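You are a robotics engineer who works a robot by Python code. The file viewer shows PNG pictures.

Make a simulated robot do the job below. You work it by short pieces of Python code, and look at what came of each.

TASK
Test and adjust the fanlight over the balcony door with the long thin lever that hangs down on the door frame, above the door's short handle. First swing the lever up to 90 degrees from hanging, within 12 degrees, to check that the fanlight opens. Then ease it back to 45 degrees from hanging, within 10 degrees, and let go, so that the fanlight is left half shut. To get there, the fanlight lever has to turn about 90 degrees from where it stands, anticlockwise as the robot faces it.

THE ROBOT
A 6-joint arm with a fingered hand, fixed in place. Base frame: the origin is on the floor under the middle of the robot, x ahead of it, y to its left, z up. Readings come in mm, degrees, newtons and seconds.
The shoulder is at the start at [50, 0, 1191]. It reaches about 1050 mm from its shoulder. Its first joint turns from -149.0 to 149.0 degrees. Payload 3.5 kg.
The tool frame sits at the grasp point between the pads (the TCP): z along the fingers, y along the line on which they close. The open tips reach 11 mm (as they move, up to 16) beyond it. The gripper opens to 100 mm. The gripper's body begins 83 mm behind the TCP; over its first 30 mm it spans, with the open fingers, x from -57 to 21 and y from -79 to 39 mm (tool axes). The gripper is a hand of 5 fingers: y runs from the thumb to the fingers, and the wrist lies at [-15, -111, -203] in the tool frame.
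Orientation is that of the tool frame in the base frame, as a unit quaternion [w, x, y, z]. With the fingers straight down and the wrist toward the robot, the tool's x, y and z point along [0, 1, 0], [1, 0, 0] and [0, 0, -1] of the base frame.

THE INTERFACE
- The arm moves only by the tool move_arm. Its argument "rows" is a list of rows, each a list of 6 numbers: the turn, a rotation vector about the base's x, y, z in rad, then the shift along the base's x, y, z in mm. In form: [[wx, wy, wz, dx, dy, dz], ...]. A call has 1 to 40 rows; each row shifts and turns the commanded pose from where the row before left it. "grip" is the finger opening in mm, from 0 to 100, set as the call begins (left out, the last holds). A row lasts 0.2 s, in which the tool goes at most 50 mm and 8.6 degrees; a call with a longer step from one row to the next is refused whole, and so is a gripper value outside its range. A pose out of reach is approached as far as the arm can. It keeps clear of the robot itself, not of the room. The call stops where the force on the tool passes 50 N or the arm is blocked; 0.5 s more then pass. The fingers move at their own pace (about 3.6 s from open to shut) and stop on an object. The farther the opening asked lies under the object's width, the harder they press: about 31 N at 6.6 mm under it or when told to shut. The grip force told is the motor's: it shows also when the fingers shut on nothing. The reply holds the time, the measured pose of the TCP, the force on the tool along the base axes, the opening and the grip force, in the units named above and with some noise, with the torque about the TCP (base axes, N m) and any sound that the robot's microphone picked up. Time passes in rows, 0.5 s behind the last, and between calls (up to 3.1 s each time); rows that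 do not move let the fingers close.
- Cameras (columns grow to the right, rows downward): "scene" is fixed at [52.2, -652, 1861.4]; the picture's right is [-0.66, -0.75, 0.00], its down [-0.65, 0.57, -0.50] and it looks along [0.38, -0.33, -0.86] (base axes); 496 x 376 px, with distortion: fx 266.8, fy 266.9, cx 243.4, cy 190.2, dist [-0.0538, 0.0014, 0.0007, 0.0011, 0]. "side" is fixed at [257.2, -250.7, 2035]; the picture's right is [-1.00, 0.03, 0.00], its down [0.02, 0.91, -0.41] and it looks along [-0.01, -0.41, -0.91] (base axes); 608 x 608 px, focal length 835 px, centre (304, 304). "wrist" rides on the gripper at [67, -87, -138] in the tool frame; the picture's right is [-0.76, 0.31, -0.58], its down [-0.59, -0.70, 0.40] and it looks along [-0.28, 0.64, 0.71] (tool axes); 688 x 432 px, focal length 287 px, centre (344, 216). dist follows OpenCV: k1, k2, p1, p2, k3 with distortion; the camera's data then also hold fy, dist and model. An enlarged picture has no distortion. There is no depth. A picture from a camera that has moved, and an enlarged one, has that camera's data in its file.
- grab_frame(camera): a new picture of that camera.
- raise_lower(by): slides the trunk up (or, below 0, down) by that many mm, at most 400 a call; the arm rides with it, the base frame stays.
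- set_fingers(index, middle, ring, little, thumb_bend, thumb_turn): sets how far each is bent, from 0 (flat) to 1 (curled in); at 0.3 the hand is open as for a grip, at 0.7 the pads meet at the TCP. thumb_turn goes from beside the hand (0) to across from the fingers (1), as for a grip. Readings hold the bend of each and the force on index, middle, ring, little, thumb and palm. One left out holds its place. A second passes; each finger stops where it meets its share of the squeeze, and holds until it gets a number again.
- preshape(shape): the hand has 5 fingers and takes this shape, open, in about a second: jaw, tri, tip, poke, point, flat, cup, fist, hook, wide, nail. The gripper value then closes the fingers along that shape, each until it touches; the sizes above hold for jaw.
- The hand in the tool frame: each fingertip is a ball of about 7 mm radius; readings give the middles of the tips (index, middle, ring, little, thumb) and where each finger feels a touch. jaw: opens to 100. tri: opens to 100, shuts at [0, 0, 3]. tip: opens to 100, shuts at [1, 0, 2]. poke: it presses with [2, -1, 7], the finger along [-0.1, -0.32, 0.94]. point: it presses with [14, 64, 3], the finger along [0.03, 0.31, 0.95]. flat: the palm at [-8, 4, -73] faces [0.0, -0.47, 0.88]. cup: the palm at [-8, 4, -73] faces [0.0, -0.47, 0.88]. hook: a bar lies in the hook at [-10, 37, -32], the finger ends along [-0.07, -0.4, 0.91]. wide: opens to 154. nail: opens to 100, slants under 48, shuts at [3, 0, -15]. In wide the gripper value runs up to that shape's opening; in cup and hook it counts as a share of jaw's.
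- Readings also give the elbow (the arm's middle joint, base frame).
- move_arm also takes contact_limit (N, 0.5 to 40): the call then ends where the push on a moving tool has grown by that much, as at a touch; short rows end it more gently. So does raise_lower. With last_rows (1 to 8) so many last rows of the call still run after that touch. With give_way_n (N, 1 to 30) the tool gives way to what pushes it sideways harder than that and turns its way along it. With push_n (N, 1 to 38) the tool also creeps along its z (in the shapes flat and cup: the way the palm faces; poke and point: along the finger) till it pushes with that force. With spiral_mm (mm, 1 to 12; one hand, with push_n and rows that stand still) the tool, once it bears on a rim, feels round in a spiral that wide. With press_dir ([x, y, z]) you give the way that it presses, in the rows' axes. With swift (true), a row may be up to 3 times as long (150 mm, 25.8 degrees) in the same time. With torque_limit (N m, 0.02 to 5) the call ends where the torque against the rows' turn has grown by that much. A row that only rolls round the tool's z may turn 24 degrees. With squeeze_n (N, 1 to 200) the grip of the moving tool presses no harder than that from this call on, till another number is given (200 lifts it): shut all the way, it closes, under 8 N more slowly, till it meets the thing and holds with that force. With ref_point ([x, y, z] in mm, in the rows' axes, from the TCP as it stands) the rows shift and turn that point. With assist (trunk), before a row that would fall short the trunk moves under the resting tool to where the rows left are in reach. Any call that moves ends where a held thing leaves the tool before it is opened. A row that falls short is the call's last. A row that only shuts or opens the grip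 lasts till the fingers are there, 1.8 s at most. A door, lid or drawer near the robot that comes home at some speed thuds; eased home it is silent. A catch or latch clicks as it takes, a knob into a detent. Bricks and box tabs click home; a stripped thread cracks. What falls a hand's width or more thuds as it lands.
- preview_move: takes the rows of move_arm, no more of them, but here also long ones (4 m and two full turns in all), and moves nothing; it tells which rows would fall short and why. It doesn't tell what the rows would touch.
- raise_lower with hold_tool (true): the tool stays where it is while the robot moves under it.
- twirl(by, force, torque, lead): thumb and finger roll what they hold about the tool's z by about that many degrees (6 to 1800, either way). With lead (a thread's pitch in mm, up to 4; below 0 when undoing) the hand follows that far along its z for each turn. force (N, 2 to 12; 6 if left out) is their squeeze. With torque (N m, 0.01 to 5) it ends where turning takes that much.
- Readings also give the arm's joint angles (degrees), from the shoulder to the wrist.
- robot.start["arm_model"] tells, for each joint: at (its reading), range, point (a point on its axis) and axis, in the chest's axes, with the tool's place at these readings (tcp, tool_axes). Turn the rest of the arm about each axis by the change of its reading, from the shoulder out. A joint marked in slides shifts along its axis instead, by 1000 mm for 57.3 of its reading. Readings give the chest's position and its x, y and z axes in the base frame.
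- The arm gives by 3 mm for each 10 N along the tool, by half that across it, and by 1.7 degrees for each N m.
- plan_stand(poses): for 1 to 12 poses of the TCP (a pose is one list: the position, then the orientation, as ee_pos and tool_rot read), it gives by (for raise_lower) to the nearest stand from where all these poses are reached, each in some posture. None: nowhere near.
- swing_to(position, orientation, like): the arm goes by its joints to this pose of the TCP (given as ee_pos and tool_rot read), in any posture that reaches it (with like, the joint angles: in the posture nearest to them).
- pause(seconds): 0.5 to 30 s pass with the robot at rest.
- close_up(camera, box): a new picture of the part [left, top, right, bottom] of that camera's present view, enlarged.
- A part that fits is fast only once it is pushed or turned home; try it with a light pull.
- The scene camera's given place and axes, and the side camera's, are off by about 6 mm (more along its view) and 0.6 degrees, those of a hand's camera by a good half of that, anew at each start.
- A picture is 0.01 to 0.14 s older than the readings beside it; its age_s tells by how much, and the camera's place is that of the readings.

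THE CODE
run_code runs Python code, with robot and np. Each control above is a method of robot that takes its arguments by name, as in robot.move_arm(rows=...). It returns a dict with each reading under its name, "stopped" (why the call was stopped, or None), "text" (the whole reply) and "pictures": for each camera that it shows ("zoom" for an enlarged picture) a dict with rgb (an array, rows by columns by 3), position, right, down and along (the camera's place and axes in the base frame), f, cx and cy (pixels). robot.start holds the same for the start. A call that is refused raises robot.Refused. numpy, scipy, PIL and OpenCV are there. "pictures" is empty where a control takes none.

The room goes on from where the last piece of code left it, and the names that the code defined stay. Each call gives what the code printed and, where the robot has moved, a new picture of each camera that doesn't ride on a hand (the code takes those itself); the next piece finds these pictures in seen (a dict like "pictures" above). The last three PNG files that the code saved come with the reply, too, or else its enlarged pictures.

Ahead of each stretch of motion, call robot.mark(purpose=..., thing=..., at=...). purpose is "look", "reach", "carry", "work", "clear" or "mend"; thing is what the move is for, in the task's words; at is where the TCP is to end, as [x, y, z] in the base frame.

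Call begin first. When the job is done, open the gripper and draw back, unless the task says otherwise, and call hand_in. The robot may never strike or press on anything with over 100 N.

Request:
begin()

```text
The code runs in /workdir/runs/start0.
time: 0.0
ee_pos: [331.1, -492.9, 1082.4]
tool_rot: [-0.001, 0.707, 0.707, -0.001]
force: [-0.2, -0.5, 0.4]
moment: [0.0, 0.0, -0.01]
gripper_width: 100.0
finger_force: 0.1
shape: jaw
bend: [0.3, 0.3, 0.3, 0.3, 0.3, 0.98]
finger forces: [0.0, 0.1, 0.0, 0.1, 0.1, 0.1]
fingertips: [[5.5, 55.6, -0.1], [-10.7, 57.6, 4.4], [-28.4, 57.4, 0.0], [-42.8, 53.2, -21.2], [0.1, -58.3, 2.6]]
joint angles: [71.3, 100.2, 0.0, 3.7, 34.8, -87.3, -69.0]
elbow: [190.8, -411.7, 1269.6]
trunk travel left (down, up): [-686.0, 24.0]
chest position: [0.2, -1.7, 1190.7]
chest axes: [[1.0, 0.0, 0.0001], [0.0, 1.0, 0.0006], [-0.0001, -0.0006, 1.0]]
at 0 s; pictures: scene, side
```

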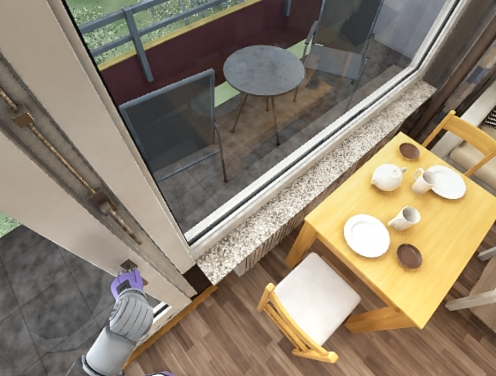

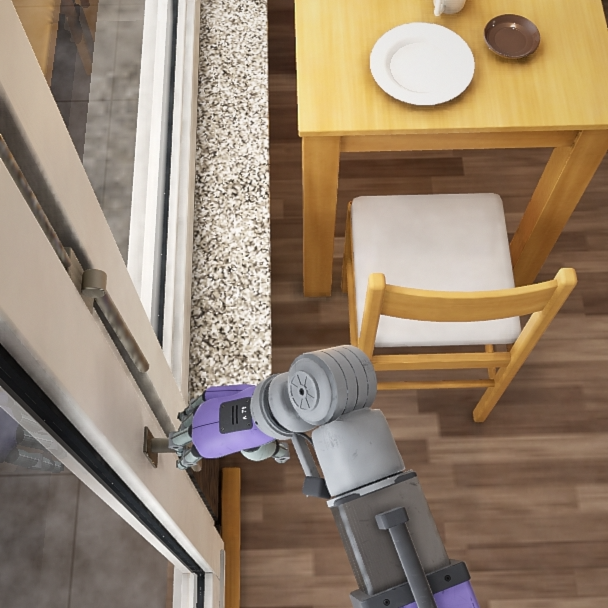

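```python
from PIL import Image
print(robot.start.keys())
print(robot.start["arm_model"])
for k,v in robot.start["pictures"].items():
    print(k,{a:b for a,b in v.items() if a!='rgb'})
a=robot.close_up(camera="side",box=[30,220,210,400])
b=robot.close_up(camera="scene",box=[60,160,190,290])
c=robot.grab_frame(camera="wrist")
for n,r in (('a',a),('b',b),('c',c)):
    for k,v in r["pictures"].items():
        print(n,k,v['rgb'].shape,{a:b for a,b in v.items() if a!='rgb'})
        Image.fromarray(v['rgb']).save(f'{n}.png')
```

```text
dict_keys(['stopped', 'text', 'time', 'ee_pos', 'tool_rot', 'force', 'moment', 'gripper_width', 'finger_force', 'shape', 'bend', 'finger forces', 'fingertips', 'joint angles', 'elbow', 'trunk travel left (down, up)', 'chest position', 'chest axes', 'pictures', 'arm_model'])
{'at': [71.34, 100.25, 0.0, 3.66, 34.81, -87.28, -69.01], 'range': [[-147.0, 147.0], [38.0, 138.0], [0.0, 0.0], [0.0, 19.0], [-164.0, 164.0], [-115.0, 115.0], [-172.0, 172.0]], 'point': [[50.1, 0.6, -129.7], [50.1, 0.7, 0.3], [163.5, -334.9, 64.5], [189.9, -413.1, 79.5], [189.9, -413.1, 79.5], [221.4, -506.3, 97.3], [260.5, -506.3, 45.4]], 'axis': [[-0.0001, -0.0006, -1.0], [-0.9474, -0.3199, 0.0003], [0.0, 0.0, 0.0], [0.3148, -0.9322, 0.1784], [0.3148, -0.9322, 0.1784], [-0.7455, -0.3592, -0.5615], [0.6018, -0.0005, -0.7986]], 'slides': [False, False, False, True, False, False, False], 'tcp': [332.6, -491.4, -105.6], 'tool_axes': [[-0.0005, 1.0, -0.0011], [1.0, 0.0005, 0.0], [0.0, -0.0011, -1.0]]}
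scene {'position': array([  52.2, -652. , 1861.4]), 'right': array([-0.6565, -0.7543,  0.    ]), 'down': array([-0.6521,  0.5675, -0.5027]), 'along': array([ 0.3792, -0.33  , -0.8645]), 'f': 266.8, 'cx': 243.4, 'cy': 190.2, 'fy': 266.9, 'dist': array([-0.0538,  0.0014,  0.0007,  0.0011,  0.    ]), 'model': 'radial', 'age_s': 0.038}
wrist {'position': array([ 244.6, -427.5, 1222.5]), 'right': array([ 0.3071, -0.7572,  0.5764]), 'down': array([-0.7032, -0.5887, -0.3987]), 'along': array([ 0.6412, -0.2829, -0.7133]), 'f': 286.7, 'cx': 344.0, 'cy': 216.0, 'age_s': 0.052}
side {'position': array([ 257.2, -250.7, 2035. ]), 'right': array([-0.9997,  0.0257,  0.    ]), 'down': array([ 0.0234,  0.9106, -0.4126]), 'along': array([-0.0106, -0.4124, -0.9109]), 'f': 835.2, 'cx': 304.0, 'cy': 304.0, 'age_s': 0.037}
a zoom (608, 608, 3) {'position': array([ 257.2, -250.7, 2035. ]), 'right': array([-0.9997,  0.0257,  0.    ]), 'down': array([ 0.0234,  0.9106, -0.4126]), 'along': array([-0.0106, -0.4124, -0.9109]), 'f': 2821.2, 'cx': 925.5, 'cy': 283.7, 'age_s': 0.037}
b zoom (375, 496, 3) {'position': array([  52.2, -652. , 1861.4]), 'right': array([-0.6565, -0.7543,  0.    ]), 'down': array([-0.6521,  0.5675, -0.5027]), 'along': array([ 0.3792, -0.33  , -0.8645]), 'f': 744.0, 'cx': 588.0, 'cy': 86.9, 'age_s': 0.038}
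c wrist (432, 688, 3) {'position': array([ 244.6, -427.5, 1222.5]), 'right': array([ 0.3071, -0.7572,  0.5764]), 'down': array([-0.7032, -0.5887, -0.3987]), 'along': array([ 0.6412, -0.2829, -0.7133]), 'f': 286.7, 'cx': 344.0, 'cy': 216.0, 'age_s': 0.052}
at 0 s; pictures: a.png, b.png, c.png
```

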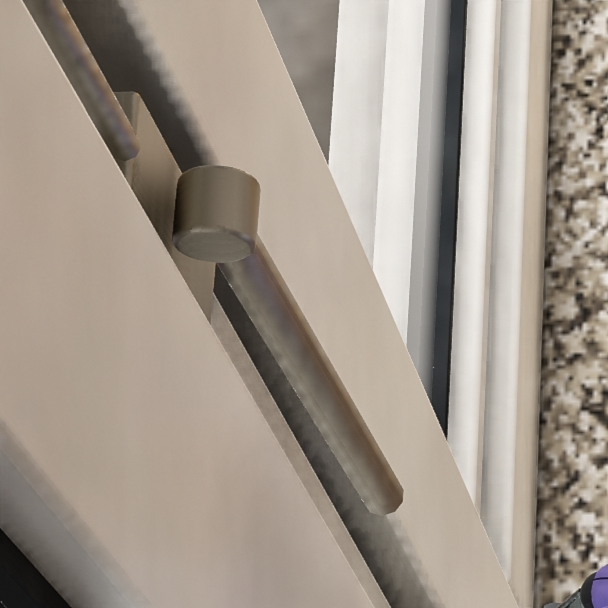

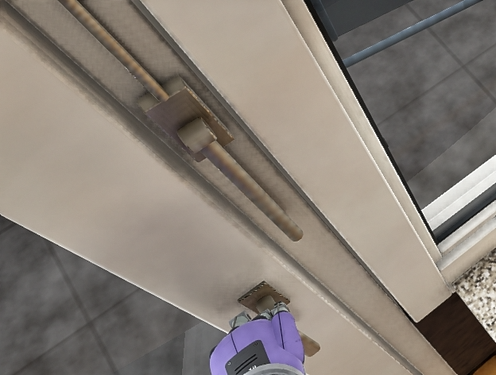

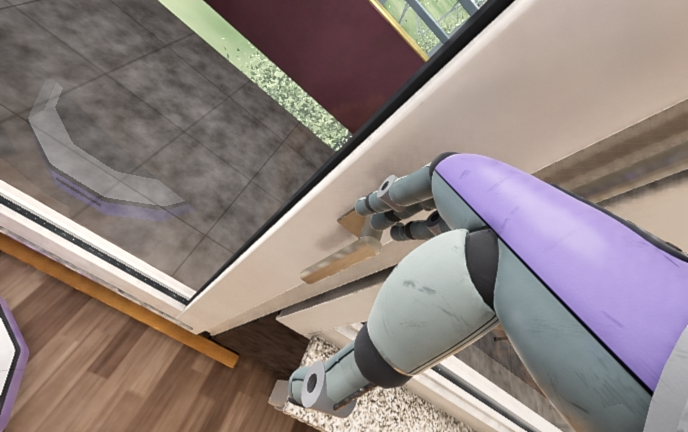

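```python
def zoom(cam,box,name):
    r=robot.close_up(camera=cam,box=box)
    v=r["pictures"]["zoom"]
    Image.fromarray(v['rgb']).save(name+'.png')
    print(name,v['rgb'].shape,v['f'],v['cx'],v['cy'])
    return v
A=a["pictures"]["zoom"];B=b["pictures"]["zoom"];C=c["pictures"]["wrist"]
s1=zoom("side",[50,235,130,315],'s1')
s2=zoom("scene",[70,180,135,229],'s2')
s3=zoom("scene",[100,205,165,254],'s3')
```

```text
s1 (608, 608, 3) 6347.8 1930.4 524.4
s2 (375, 496, 3) 1927.7 1287.0 82.2
s3 (375, 496, 3) 1958.2 1074.6 -105.5
at 0 s; pictures: s1.png, s2.png, s3.png
```

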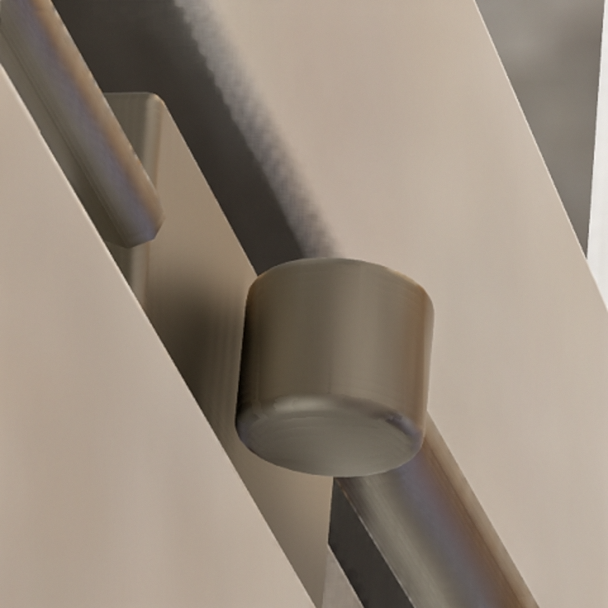

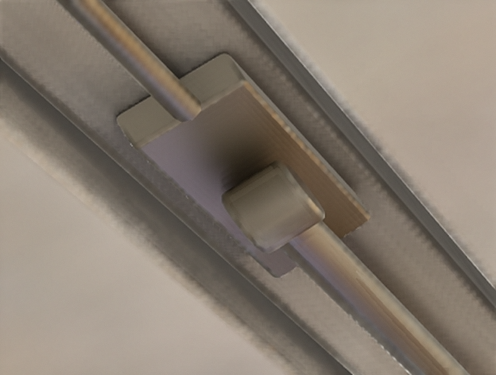

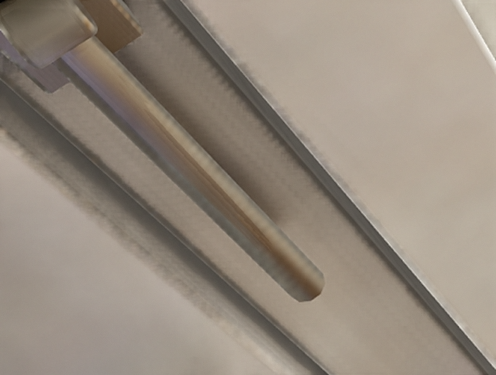

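```python
np.set_printoptions(precision=3,suppress=True,linewidth=160)
def ray(v,u,w):
    d=v['along']+v['right']*(u-v['cx'])/v['f']+v['down']*(w-v['cy'])/v['f']
    return np.array(v['position'],float),d/np.linalg.norm(d)
def tri(*rs):
    M=np.zeros((3,3));b=np.zeros(3)
    for p,d in rs:
        P=np.eye(3)-np.outer(d,d);M+=P;b+=P@p
    x=np.linalg.solve(M,b)
    return x,[round(float(np.linalg.norm(np.cross(x-p,d))),1) for p,d in rs]
def proj(v,X):
    d=np.array(X,float)-v['position']
    z=d@v['along']
    return np.array([v['cx']+v['f']*(d@v['right'])/z,v['cy']+v['f']*(d@v['down'])/z])
print('hub',tri(ray(s1,336,365),ray(s2,273,206)))
print('tip',tri(ray(A,385,499),ray(s3,307,284)))
print('plate top front -y corner',tri(ray(s1,160,95),ray(s2,246,79)))
print('plate bottom front -y corner?',tri(ray(s1,335,420),ray(s2,370,215)))
print('rod end',tri(ray(s1,131,223),ray(s2,188,109)))
s4=zoom("side",[120,390,230,500],'s4')
s5=zoom("scene",[100,245,170,298],'s5')
s6=zoom("side",[100,310,180,390],'s6')
```

```text
hub (array([ 443.105, -591.276, 1344.565]), [2.4, 2.4])
tip (array([ 437.059, -589.928, 1122.598]), [3.6, 3.6])
plate top front -y corner (array([ 456.265, -608.269, 1383.018]), [2.7, 2.7])
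plate bottom front -y corner? (array([ 456.036, -607.729, 1295.699]), [2.9, 2.9])
rod end (array([ 458.03 , -591.454, 1383.007]), [2.6, 2.6])
s4 (608, 608, 3) 4616.6 1017.0 -475.3
s5 (375, 496, 3) 1801.9 994.9 -372.1
s6 (608, 608, 3) 6347.8 1550.4 -45.6
at 0 s; pictures: s4.png, s5.png, s6.png
```

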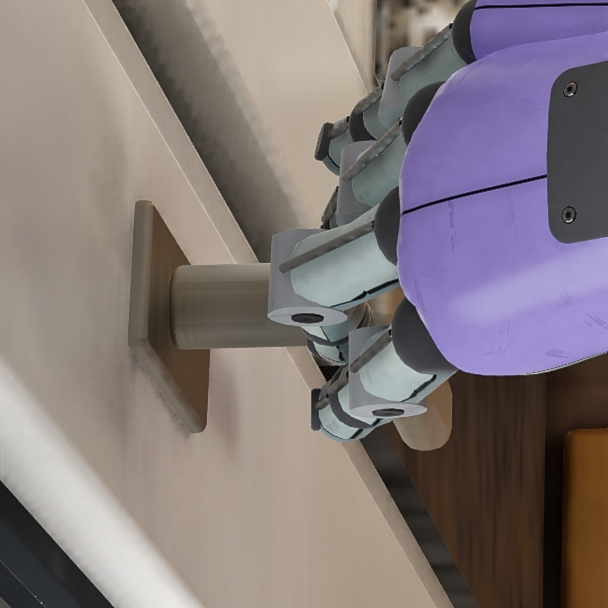

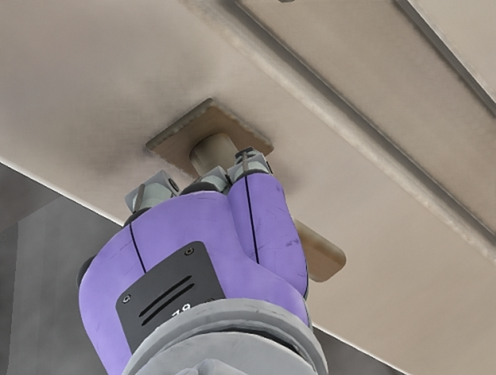

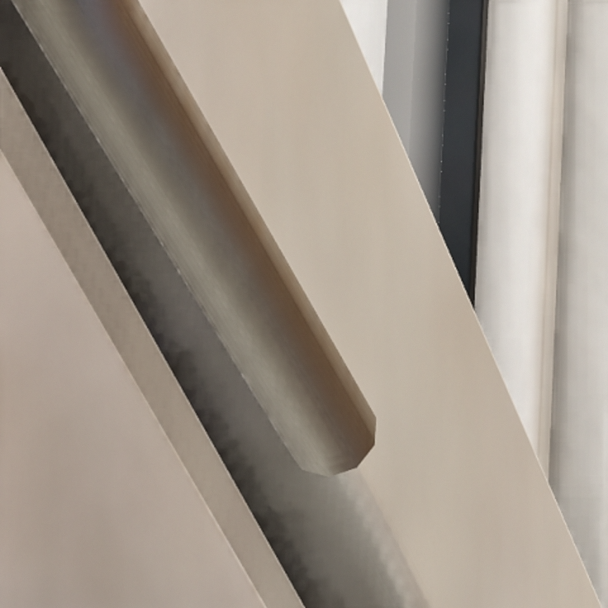

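```python
print('rose top -y',tri(ray(s4,150,202),ray(s5,213,101)))
print('rose top +y',tri(ray(s4,143,340),ray(s5,150,150)))
print('handle end',tri(ray(s4,425,432),ray(s5,328,264)))
print('handle end w',tri(ray(s4,425,432),ray(s5,328,264),ray(C,305,277)))
e1=zoom("scene",[60,170,170,253],'e1')
e2=zoom("side",[70,270,190,390],'e2')
e3=zoom("wrist",[428,60,688,223],'e3')
for n in ('e1','e3'):
    im=Image.open(n+'.png');im.resize((im.width*2,im.height*2),Image.LANCZOS).save(n+'.png')
```

```text
rose top -y (array([ 439.288, -534.234, 1071.891]), [3.7, 3.7])
rose top +y (array([ 438.624, -503.553, 1072.083]), [3.0, 3.0])
handle end (array([ 396.933, -516.423,  933.509]), [4.8, 4.8])
handle end w (array([ 393.005, -519.285,  940.978]), [7.3, 5.2, 7.4])
e1 (375, 496, 3) 1144.5 812.5 93.6
e2 (608, 608, 3) 4231.8 1185.6 172.3
e3 (432, 688, 3) 758.6 -222.3 413.1
at 0 s; pictures: e2.png, e1.png, e3.png
```

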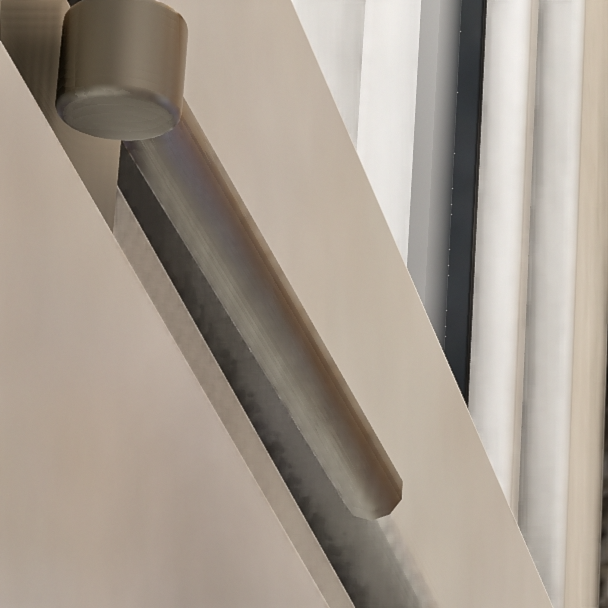

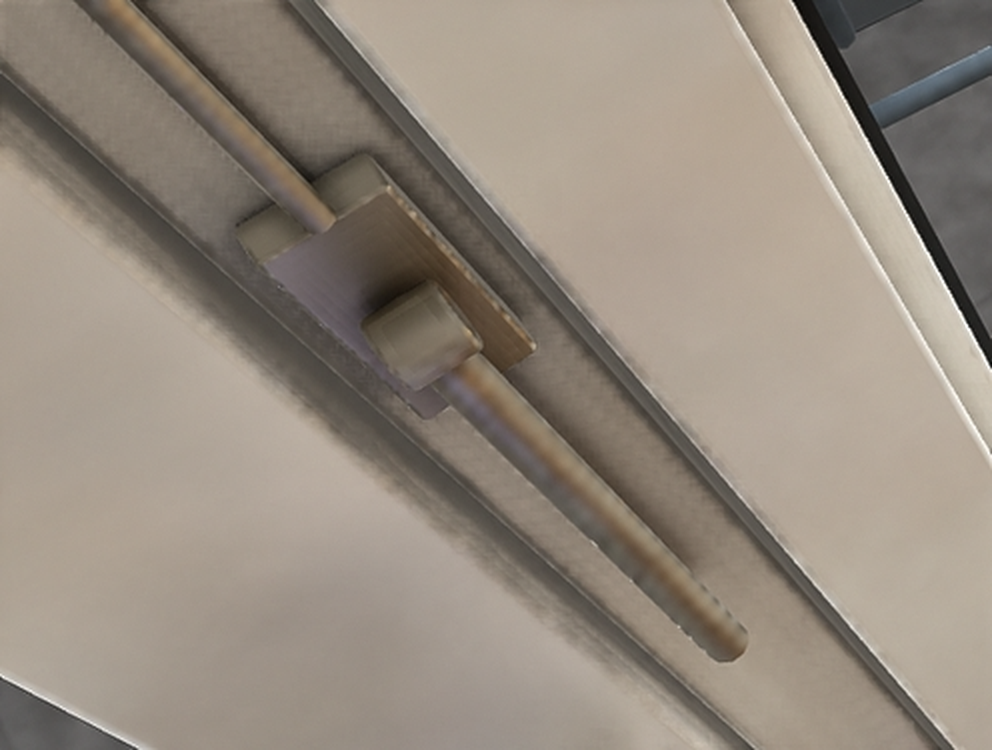

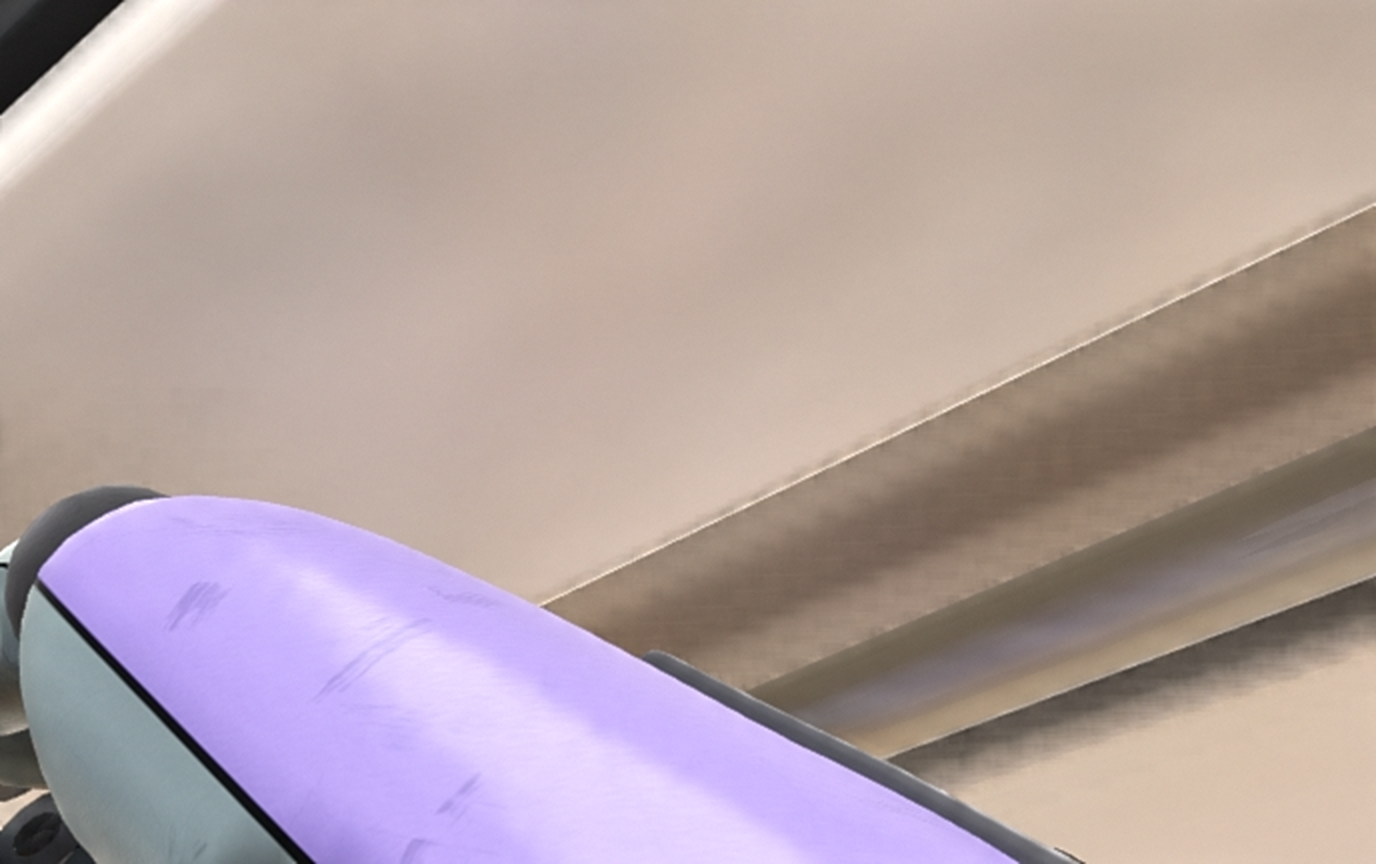

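```python
def onx(r,x):
    p,d=r;return p+d*(x-p[0])/d[0]
def ony(r,y):
    p,d=r;return p+d*(y-p[1])/d[1]
for x in (440,445,450,468):
    print('x',x)
    print(' side door edge',onx(ray(e2,0,42),x),onx(ray(e2,330,607),x))
    print(' side 2nd edge',onx(ray(e2,118,185),x),onx(ray(e2,355,607),x))
    print(' wrist door edge',onx(ray(e3,541/2,604/2),x),onx(ray(e3,1375/2,205/2),x))
    print(' wrist lever edges',onx(ray(e3,1375/2,425/2),x),onx(ray(e3,1375/2,577/2),x),onx(ray(e3,752/2,689/2),x),onx(ray(e3,888/2,760/2),x))
    print(' scene door edge',onx(ray(e1,0,70/2),x),onx(ray(e1,755/2,749/2),x))
    print(' scene win edge',onx(ray(e1,315/2,0),x),onx(ray(e1,955/2,749/2),x))
    print(' scene win edge inner',onx(ray(e1,290/2,0),x),onx(ray(e1,935/2,749/2),x))
    print(' scene plate back top',onx(ray(s2,228,54),x),onx(ray(s2,116,120),x))
print(onx(ray(s2,135,146),456),onx(ray(s2,246,79),456))
```

```text
x 440
 side door edge [ 440.    -555.166 1424.082] [ 440.    -556.164 1136.411]
 side 2nd edge [ 440.    -565.471 1345.07 ] [ 440.    -565.612 1108.186]
 wrist door edge [ 440.    -570.077 1164.426] [ 440.    -570.573 1243.77 ]
 wrist lever edges [ 440.    -596.73  1236.134] [ 440.    -617.571 1230.05 ] [ 440.    -598.111 1176.56 ] [ 440.    -618.888 1183.148]
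 scene door edge [ 440.    -574.129 1491.205] [ 440.    -572.584 1043.987]
 scene win edge [ 440.    -625.478 1466.335] [ 440.    -623.648  929.991]
 scene win edge inner [ 440.    -621.794 1469.809] [ 440.    -617.91   942.802]
 scene plate back top [ 440.   -612.63 1417.84] [ 440.    -581.387 1418.286]
x 445
 side door edge [ 445.    -563.494 1407.372] [ 445.    -564.52  1111.833]
 side 2nd edge [ 445.    -574.081 1326.198] [ 445.    -574.225 1082.835]
 wrist door edge [ 445.    -573.725 1162.94 ] [ 445.    -574.234 1244.314]
 wrist lever edges [ 445.    -601.06  1236.483] [ 445.    -622.434 1230.244] [ 445.    -602.477 1175.385] [ 445.    -623.785 1182.141]
 scene door edge [ 445.    -573.125 1486.432] [ 445.    -571.56  1033.448]
 scene win edge [ 445.    -625.136 1461.242] [ 445.    -623.282  917.983]
 scene win edge inner [ 445.    -621.404 1464.76 ] [ 445.    -617.47   930.958]
 scene plate back top [ 445.    -612.122 1412.121] [ 445.    -580.476 1412.572]
x 450
 side door edge [ 450.    -571.822 1390.662] [ 450.    -572.875 1087.254]
 side 2nd edge [ 450.    -582.691 1307.327] [ 450.    -582.839 1057.485]
 wrist door edge [ 450.    -577.373 1161.454] [ 450.    -577.895 1244.858]
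 wrist lever edges [ 450.    -605.39  1236.832] [ 450.    -627.298 1230.437] [ 450.    -606.843 1174.209] [ 450.    -628.683 1181.134]
 scene door edge [ 450.    -572.121 1481.659] [ 450.    -570.536 1022.909]
 scene win edge [ 450.    -624.794 1456.148] [ 450.    -622.917  905.974]
 scene win edge inner [ 450.    -621.015 1459.711] [ 450.    -617.03   919.115]
 scene plate back top [ 450.    -611.615 1406.402] [ 450.    -579.566 1406.859]
x 468
 side door edge [ 468.    -601.802 1330.506] [ 468.    -602.953  998.772]
 side 2nd edge [ 468.    -613.686 1239.391] [ 468.    -613.848  966.223]
 wrist door edge [ 468.    -590.507 1156.104] [ 468.    -591.075 1246.818]
 wrist lever edges [ 468.    -620.979 1238.088] [ 468.    -644.807 1231.132] [ 468.    -622.559 1169.977] [ 468.    -646.313 1177.509]
 scene door edge [ 468.    -568.507 1464.476] [ 468.    -566.85   984.968]
 scene win edge [ 468.    -623.563 1437.811] [ 468.    -621.601  862.742]
 scene win edge inner [ 468.    -619.613 1441.535] [ 468.    -615.448  876.477]
 scene plate back top [ 468.    -609.787 1385.814] [ 468.    -576.288 1386.292]
[ 456.    -576.858 1386.96 ] [ 456.    -610.018 1386.788]
at 0 s; pictures: none, as the robot has not moved
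```

```python
from scipy.spatial.transform import Rotation as Rot
def q2R(q): return Rot.from_quat([q[1],q[2],q[3],q[0]]).as_matrix()
def R2q(R):
    q=Rot.from_matrix(R).as_quat();return [q[3],q[0],q[1],q[2]]
def mkrows(poses):
    rows=[]
    for (p0,R0),(p1,R1) in zip(poses[:-1],poses[1:]):
        rows.append([float(x) for x in list(Rot.from_matrix(R1@R0.T).as_rotvec())+list(np.array(p1)-p0)])
    return rows
P0=np.array(robot.start['ee_pos']);R0=q2R(robot.start['tool_rot'])
RG=np.array([[0,0,1],[0,-1,0],[1,0,0]],float).T
P1=np.array([385,-594,1172.])
rv=Rot.from_matrix(RG@R0.T).as_rotvec()
N=18
c1=P0+np.array([-8,-15,45]);c2=P1+np.array([-45,0,-5])
poses=[]
for i in range(N+1):
    t=i/N; s=0.7*t+0.3*(3*t*t-2*t**3)
    p=(1-s)**3*P0+3*(1-s)**2*s*c1+3*(1-s)*s*s*c2+s**3*P1
    poses.append((p,Rot.from_rotvec(rv*s).as_matrix()@R0))
tips=np.array(robot.start['fingertips'])
body=np.array([[x,y,z] for x in(-58,24) for y,z in((-68,5),(67,0),(67,-50),(39,-113),(-79,-113))]+[[67,-87,-138]])
for p,R in poses:
    T=tips@R.T+p;Bd=body@R.T+p;w=R@np.array([-15,-111,-203])+p
    dh=min(np.linalg.norm(t-np.array([np.clip(t[0],395,440),-519,1045])) for t in T)
    print(p,'tipx',T[:,0].max().round(),'bodyx',Bd[:,0].max().round(),'handle',round(dh),'wrist',np.linalg.norm(w-[50,0,1191]).round())
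rows1=mkrows(poses)
print(robot.preview_move(rows=rows1)['text'])
H=np.array([441,-594,1345.]);G=np.array([436,-594,1172.])
def arc(a,G=G,H=H,RG=RG):
    Ry=Rot.from_rotvec([0,np.radians(a),0]).as_matrix()
    return (H+Ry@(G-H),Ry@RG)
print(robot.preview_move(rows=mkrows(poses+[arc(a) for a in range(0,97,8)]))['text'])
```

```text
[ 331.1 -492.9 1082.4] tipx 389.0 bodyx 398.0 handle 37 wrist 544.0
[ 330.232 -495.128 1087.981] tipx 387.0 bodyx 398.0 handle 43 wrist 546.0
[ 329.568 -498.41  1094.143] tipx 386.0 bodyx 398.0 handle 50 wrist 549.0
[ 329.216 -502.843 1100.759] tipx 384.0 bodyx 398.0 handle 59 wrist 552.0
[ 329.276 -508.446 1107.694] tipx 383.0 bodyx 398.0 handle 70 wrist 555.0
[ 329.833 -515.151 1114.806] tipx 382.0 bodyx 397.0 handle 81 wrist 557.0
[ 330.96  -522.812 1121.953] tipx 381.0 bodyx 396.0 handle 93 wrist 559.0
[ 332.708 -531.21  1128.991] tipx 379.0 bodyx 394.0 handle 106 wrist 561.0
[ 335.111 -540.069 1135.783] tipx 378.0 bodyx 393.0 handle 119 wrist 561.0
[ 338.175 -549.075 1142.2  ] tipx 377.0 bodyx 391.0 handle 121 wrist 559.0
[ 341.886 -557.898 1148.129] tipx 376.0 bodyx 389.0 handle 119 wrist 556.0
[ 346.204 -566.215 1153.475] tipx 376.0 bodyx 387.0 handle 117 wrist 552.0
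[ 351.063 -573.733 1158.166] tipx 376.0 bodyx 386.0 handle 116 wrist 547.0
[ 356.373 -580.21  1162.155] tipx 377.0 bodyx 385.0 handle 117 wrist 540.0
[ 362.019 -585.475 1165.427] tipx 379.0 bodyx 384.0 handle 118 wrist 533.0
[ 367.868 -589.439 1167.993] tipx 381.0 bodyx 384.0 handle 120 wrist 525.0
[ 373.763 -592.104 1169.894] tipx 383.0 bodyx 384.0 handle 122 wrist 517.0
[ 379.534 -593.565 1171.199] tipx 386.0 bodyx 384.0 handle 125 wrist 509.0
[ 385. -594. 1172.] tipx 389.0 bodyx 390.0 handle 128 wrist 502.0
every row is in reach
fingertips at the last pose, as now bent (base frame): [[386.0, -648.0, 1181.0], [390.0, -650.0, 1164.0], [386.0, -650.0, 1147.0], [365.0, -646.0, 1132.0], [389.0, -535.0, 1175.0]]
every row is in reach
fingertips at the last pose, as now bent (base frame): [[277.0, -648.0, 1370.0], [259.0, -650.0, 1368.0], [243.0, -650.0, 1374.0], [230.0, -646.0, 1396.0], [270.0, -535.0, 1368.0]]
at 0 s; pictures: scene, side
```

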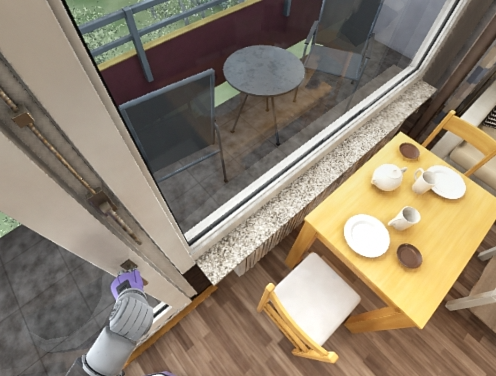

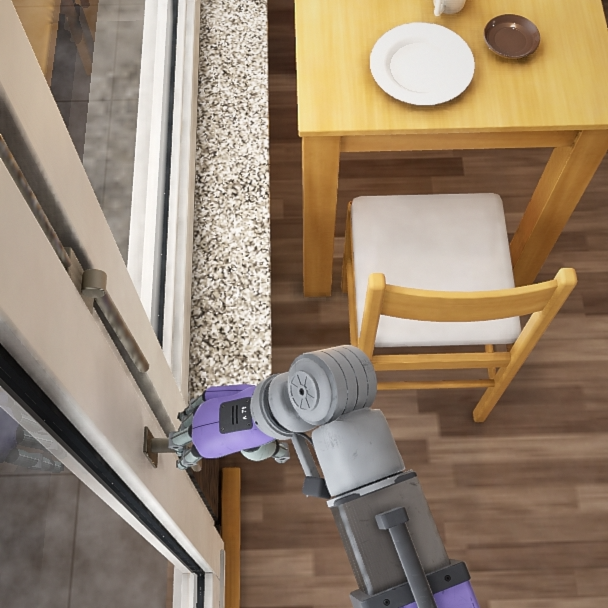

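```python
w0h=zoom("wrist",[280,190,430,284],'w0h')
robot.mark(purpose="reach",thing="fanlight lever",at=[436,-594,1172])
r=robot.move_arm(rows=rows1,grip=34)
print(r['text'])
r1=r
W1=robot.grab_frame(camera="wrist")['pictures']['wrist']
Image.fromarray(W1['rgb']).resize((1376,864),Image.LANCZOS).save('w1.png')
f1=zoom("side",[70,260,230,420],'f1')
f2=zoom("scene",[80,185,190,268],'f2')
im=Image.open('f2.png');im.resize((im.width*2,im.height*2),Image.LANCZOS).save('f2.png')
```

```text
w0h (432, 688, 3) 1314.8 293.5 119.7
time: 4.7
ee_pos: [386.2, -594.4, 1174.3]
tool_rot: [0.002, 0.706, 0.0, 0.708]
force: [0.0, -0.2, -0.1]
moment: [-0.01, 0.04, 0.0]
gripper_width: 33.2
finger_force: 0.0
shape: jaw
bend: [0.57, 0.56, 0.56, 0.56, 0.58, 1.0]
finger forces: [0.1, 0.0, 0.0, 0.1, 0.1, 0.0]
fingertips: [[5.9, 23.8, 4.0], [-11.0, 23.8, 4.5], [-26.6, 25.5, 1.0], [-41.8, 25.4, -10.7], [0.1, -24.6, 2.8]]
joint angles: [74.5, 86.4, 0.0, 1.2, 94.9, -37.4, -6.1]
elbow: [157.0, -385.5, 1162.9]
joints allow a turn about the tool's z of: [170.0, -170.0]
trunk travel left (down, up): [-686.0, 24.0]
chest position: [0.1, -1.7, 1190.7]
chest axes: [[1.0, 0.0, 0.0002], [0.0, 1.0, 0.0006], [-0.0002, -0.0006, 1.0]]
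f1 (608, 608, 3) 3173.9 889.2 167.2
f2 (375, 496, 3) 1156.1 727.9 26.3
at 5 s; pictures: scene, side, w1.png, f1.png, f2.png
```

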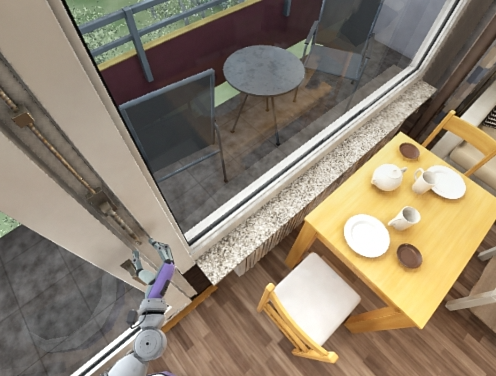

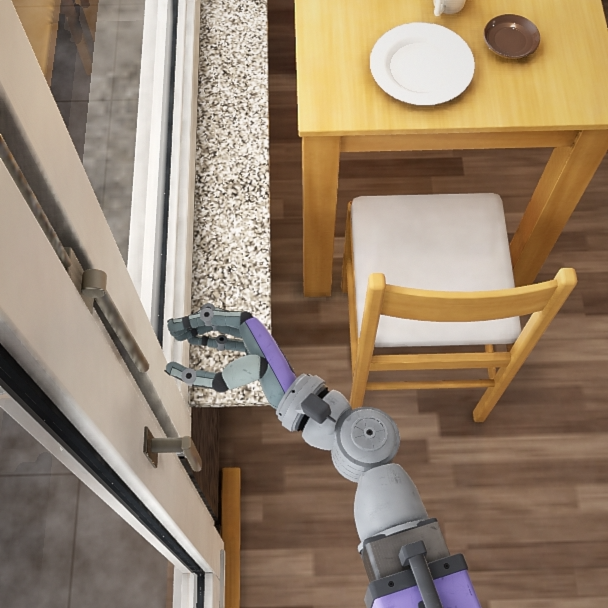

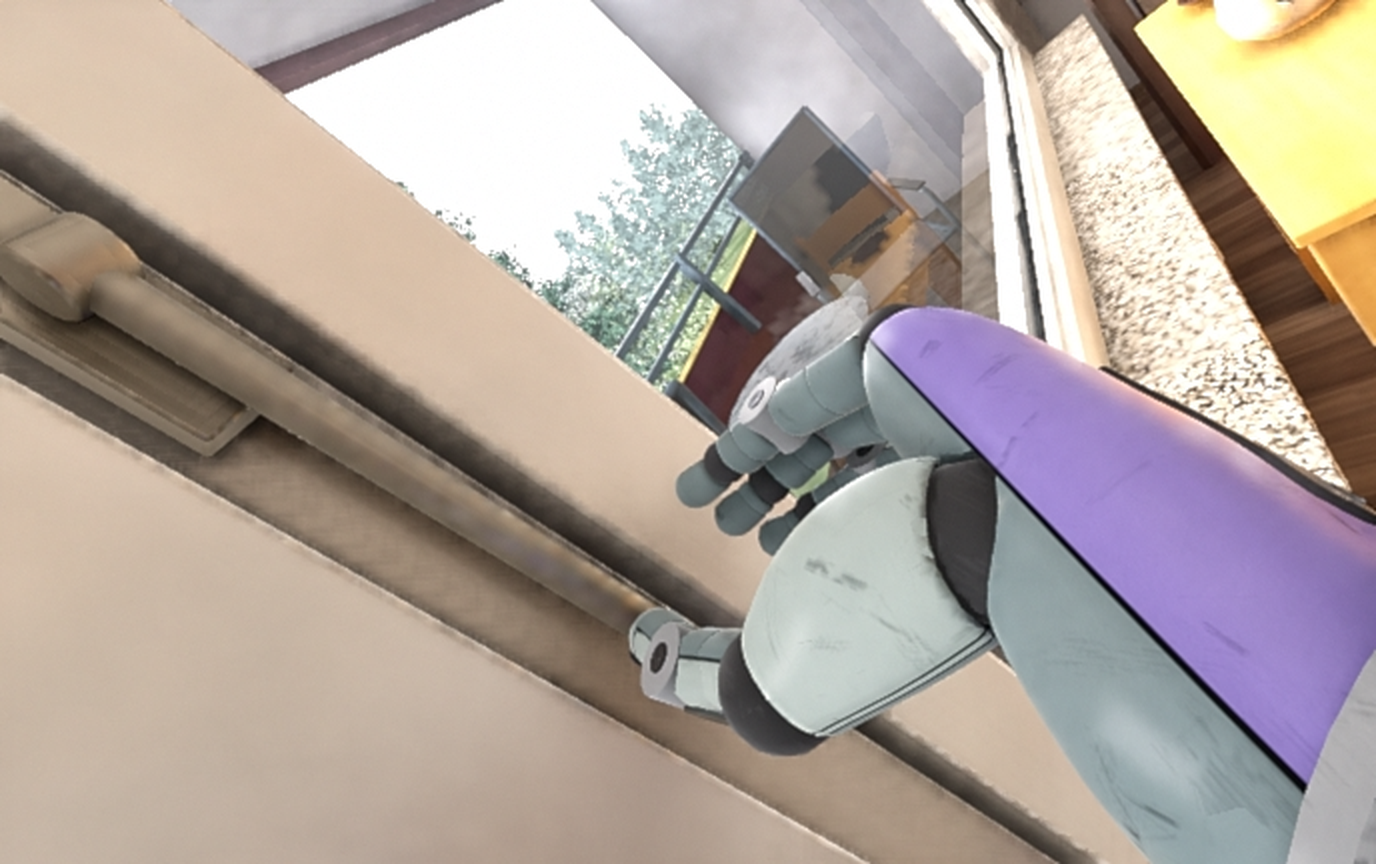

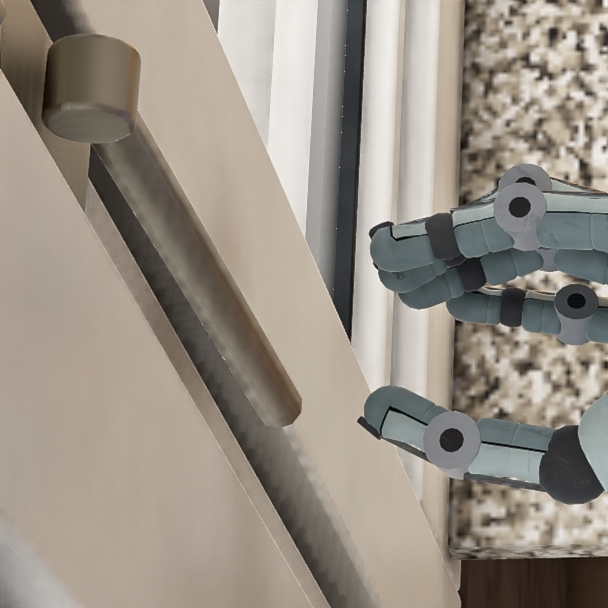

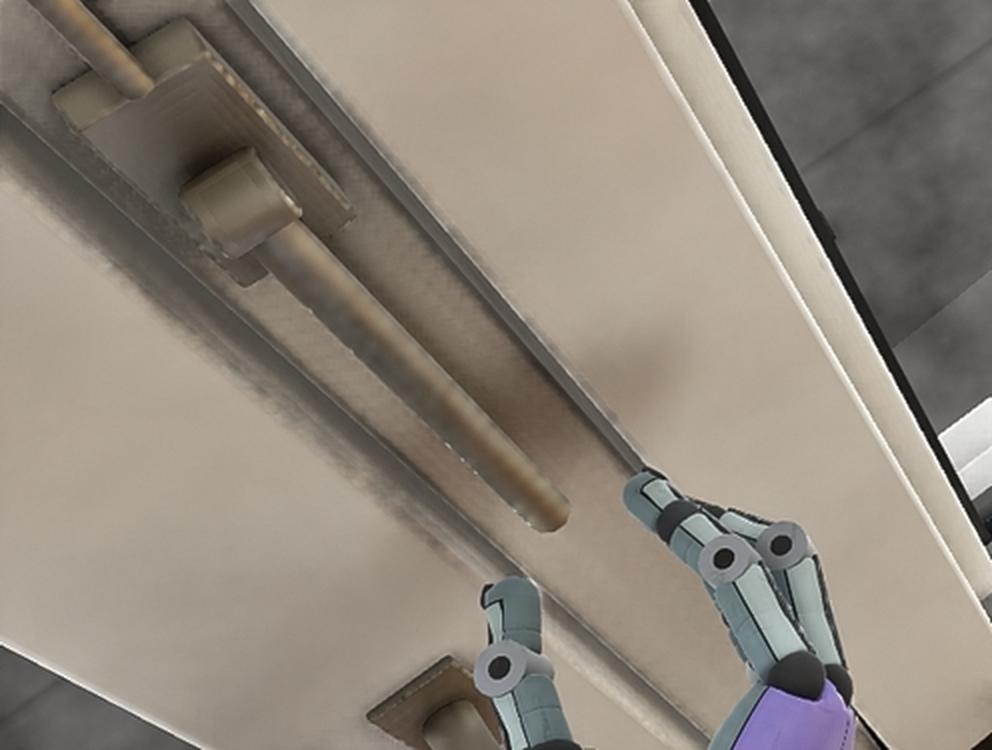

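```python
def tipsW(r):
    return np.array(r['fingertips'])@q2R(r['tool_rot']).T+np.array(r['ee_pos'])
T1=tipsW(r1);print(T1)
for n,v,k in (('wrist',W1,2),('side',f1,1),('scene',f2,2)):
    print(n,[ (proj(v,t)*k).round(1) for t in T1])
print(W1['position'],W1['right'],W1['down'],W1['along'])
g1=zoom("wrist",[0,90,230,234],'g1')
g2=zoom("wrist",[260,215,460,341],'g2')
g3=zoom("side",[130,410,210,490],'g3')
for n in ('g1','g2'):
    im=Image.open(n+'.png');im.resize((im.width*2,im.height*2),Image.LANCZOS).save(n+'.png')
```

```text
[[ 390.116 -618.194 1180.279]
 [ 390.664 -618.244 1163.38 ]
 [ 387.203 -619.978 1147.775]
 [ 375.546 -619.888 1132.542]
 [ 389.069 -569.808 1174.338]]
wrist [array([678. , 476.3]), array([715.1, 505.1]), array([756.3, 523.1]), array([811.8, 537.9]), array([641.1, 618.1])]
side [array([402.8, 239.4]), array([408.9, 261.6]), array([427.7, 275.9]), array([472.3, 294.2]), array([403., 402.])]
scene [array([645.5, 515.3]), array([661.2, 531.8]), array([686.3, 552.2]), array([718.9, 594. ]), array([513.2, 626.4])]
[ 247.8 -507.4 1239.7] [-0.577 -0.306 -0.757] [ 0.402  0.701 -0.59 ] [ 0.711 -0.645 -0.281]
g1 (432, 688, 3) 857.5 1029.0 377.5
g2 (432, 688, 3) 982.9 289.1 3.4
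g3 (608, 608, 3) 6347.8 1322.4 -805.6
at 5 s; pictures: g3.png, g1.png, g2.png
```

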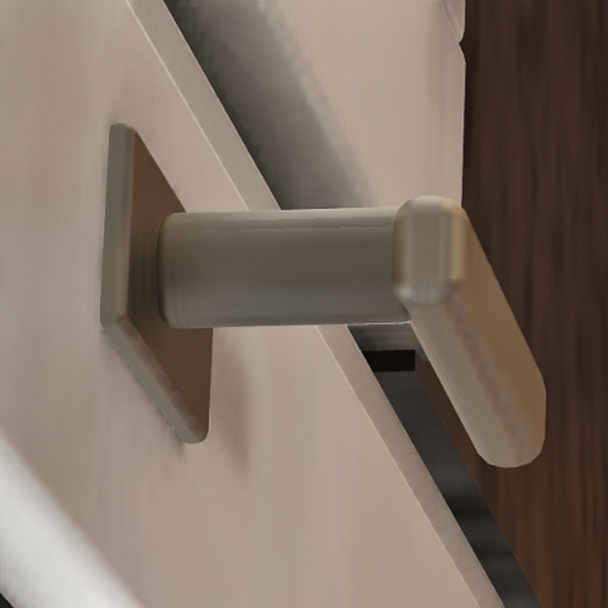

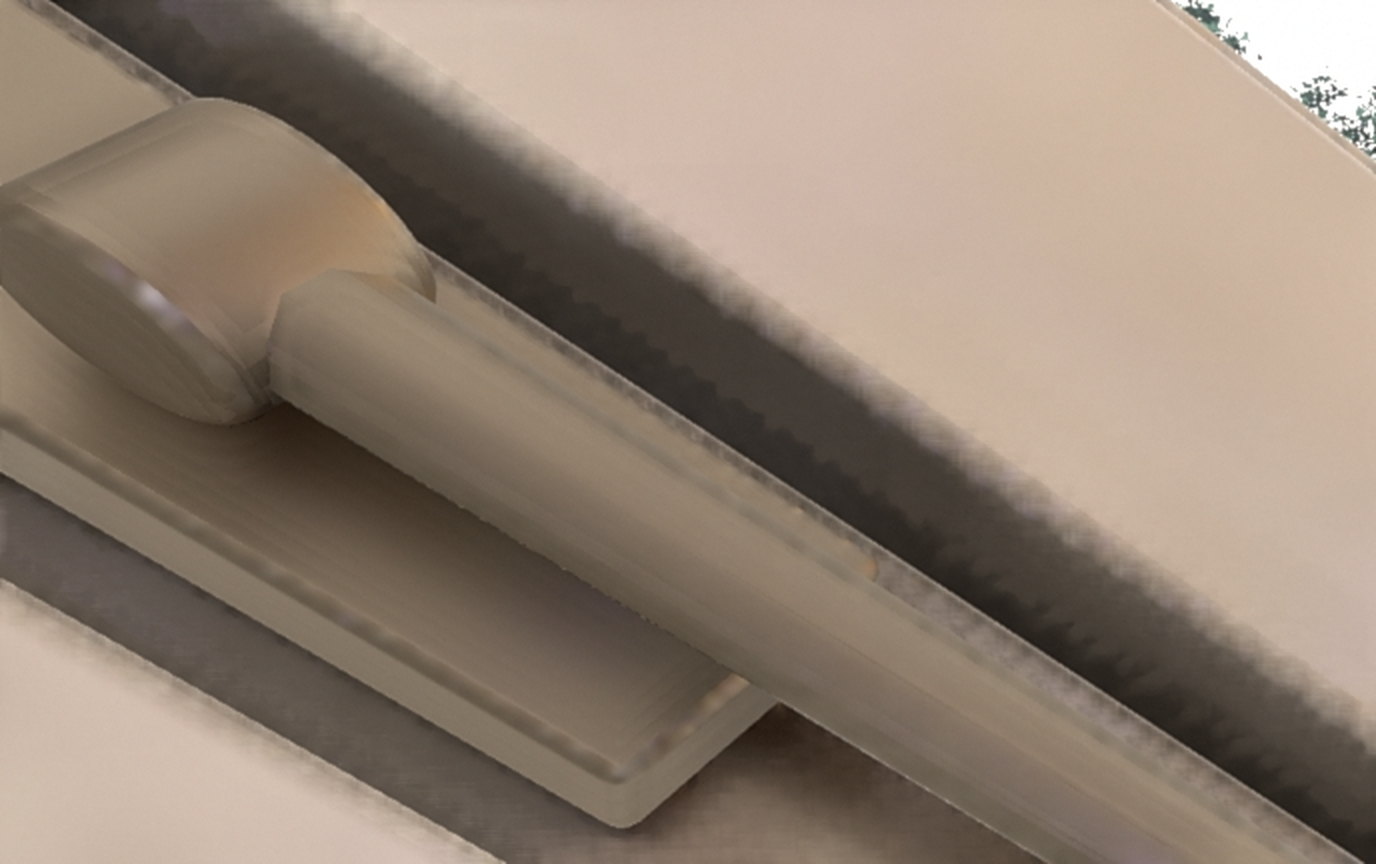

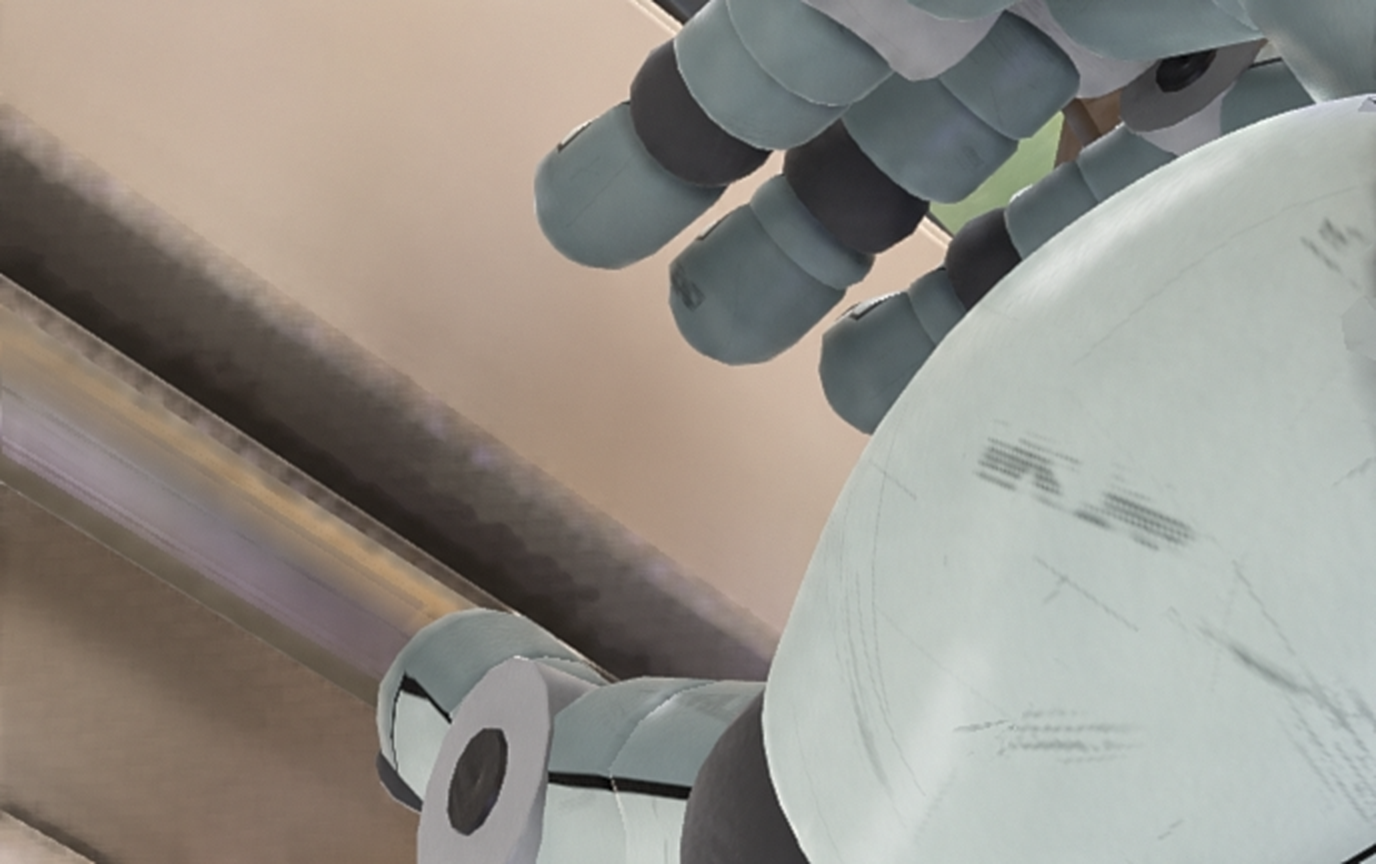

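```python
from scipy.optimize import least_squares
CAM={'side':0,'scene':1,'wrist':2}
def cray(cam,v,u,w,x):
    c=x[CAM[cam]*6:CAM[cam]*6+6]
    Rm=np.array([v['right'],v['down'],v['along']]).T
    d=Rm@Rot.from_rotvec(np.radians(c[3:])).apply([(u-v['cx'])/v['f'],(w-v['cy'])/v['f'],1])
    return v['position']+Rm@c[:3],d/np.linalg.norm(d)
known=[('wrist',g2,603/2,200/2,T1[0],1),('wrist',g2,737/2,297/2,T1[1],1),('wrist',g2,884/2,370/2,T1[2],1),('wrist',g2,468/2,700/2,T1[4],1.5),
('side',f1,392,246,T1[0],1),('side',f1,387,409,T1[4],1),('scene',f2,647/2,496/2,T1[0],1),('scene',f2,512/2,603/2,T1[4],1)]
pts={'hub':([443,-591,1345],[('side',s1,336,366),('scene',s2,273,206),('wrist',g1,215/2,262/2)]),
'tip':([437,-590,1123],[('side',s6,326,424),('scene',s3,305,282)]),
'pl_b+':([456,-577,1296],[('wrist',g1,618/2,775/2),('scene',s2,278,275)]),
'pl_t-':([456,-608,1383],[('side',s1,160,95),('scene',s2,246,79)]),
'rose1':([439,-534,1072],[('side',g3,133,127),('scene',s5,213,101)]),
'rose2':([439,-504,1072],[('side',g3,124,318),('scene',s5,150,150)]),
'hend':([395,-519,940],[('side',g3,510,425),('scene',s5,328,264),('wrist',C,305,277)])}
vl={'door':([448,-570],[('side',e2,0,42),('side',e2,330,607),('wrist',e3,541/2,604/2),('wrist',e3,1375/2,205/2),('wrist',g1,0,578/2),('wrist',g1,505/2,863/2),('wrist',W1,868/2,863/2)])}
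lever=[('wrist',e3,1375/2,425/2),('wrist',e3,1375/2,577/2),('wrist',e3,752/2,689/2),('wrist',e3,888/2,760/2),
('wrist',g1,285/2,402/2),('wrist',g1,1047/2,863/2),('wrist',g2,0,483/2),('wrist',g2,376/2,706/2),
('side',s6,138,0),('side',s6,375,415),('side',s6,15,0),('side',s6,300,465)]
def unpack(x):
    P={k:x[18+3*i:21+3*i] for i,k in enumerate(pts)}
    o=18+3*len(pts)
    L={k:x[o+2*i:o+2*i+2] for i,k in enumerate(vl)}
    return P,L,x[-1]
def res(x,show=False):
    P,L,rad=unpack(x);out=[]
    for cam,v,u,w,X,s in known:
        p,d=cray(cam,v,u,w,x);e=np.cross(X-p,d);out+=list(e/s)
        if show:print('known',cam,np.linalg.norm(e).round(1))
    for k,(x0,obs) in pts.items():
        for cam,v,u,w in obs:
            p,d=cray(cam,v,u,w,x);e=np.cross(P[k]-p,d);out+=list(e/(2.5 if k=='hend' else 0.8))
            if show:print(k,cam,np.linalg.norm(e).round(1))
    for k,(x0,obs) in vl.items():
        for cam,v,u,w in obs:
            p,d=cray(cam,v,u,w,x);n=np.cross(d,[0,0,1]);e=(np.r_[L[k],0]-p)@n/np.linalg.norm(n);out.append(e/0.6)
            if show:print(k,cam,round(e,1))
    ax=P['tip']-P['hub']
    for cam,v,u,w in lever:
        p,d=cray(cam,v,u,w,x);n=np.cross(d,ax);e=abs((P['hub']-p)@n/np.linalg.norm(n))-rad;out.append(e/0.7)
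        if show:print('lever',cam,round(e,1))
    out+=list(x[:18]/np.array([4,4,7,.45,.45,.45]*2+[2.5,2.5,4,.3,.3,.3]))
    return np.array(out)
x0=np.r_[np.zeros(18),np.concatenate([v[0] for v in pts.values()]),np.concatenate([v[0] for v in vl.values()]),7.]
sol=least_squares(res,x0);res(sol.x,True)
print(sol.x[:18].reshape(3,6));print(unpack(sol.x))
print(np.sqrt(np.diag(np.linalg.inv(sol.jac.T@sol.jac)))[18:24])
X=sol.x
```

```text
known wrist 0.4
known wrist 0.8
known wrist 0.5
known wrist 1.8
known side 1.2
known side 1.0
known scene 1.0
known scene 0.1
hub side 0.1
hub scene 0.0
hub wrist 0.2
tip side 0.4
tip scene 0.4
pl_b+ wrist 0.1
pl_b+ scene 0.1
pl_t- side 0.2
pl_t- scene 0.2
rose1 side 0.6
rose1 scene 0.6
rose2 side 0.2
rose2 scene 0.2
hend side 0.5
hend scene 0.7
hend wrist 0.3
door side 0.2
door side -0.2
door wrist 0.1
door wrist -0.2
door wrist 0.2
door wrist 0.1
door wrist -0.3
lever wrist -0.0
lever wrist 0.4
lever wrist -0.0
lever wrist 0.5
lever wrist 0.2
lever wrist 0.1
lever wrist 0.0
lever wrist -0.4
lever side -0.2
lever side -0.3
lever side -0.2
lever side -0.0
[[ 2.343 -1.02   2.53   0.044  0.095  0.327]
 [-0.828  1.853 -0.357 -0.227  0.019 -0.431]
 [-4.843 -4.057  6.22  -0.108 -0.27  -0.059]]
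({'hub': array([ 435.497, -589.442, 1349.652]), 'tip': array([ 429.168, -589.317, 1133.394]), 'pl_b+': array([ 448.64 , -573.689, 1300.916]), 'pl_t-': array([ 448.353, -606.164, 1388.163]), 'rose1': array([ 431.493, -533.34 , 1078.589]), 'rose2': array([ 430.947, -502.906, 1078.241]), 'hend': array([ 388.549, -517.144,  944.511])}, {'door': array([ 436.258, -558.963])}, np.float64(6.858551509545518))
[0.977 0.88  1.69  0.947 0.768 2.514]
at 5 s; pictures: none, as the robot has not moved
```

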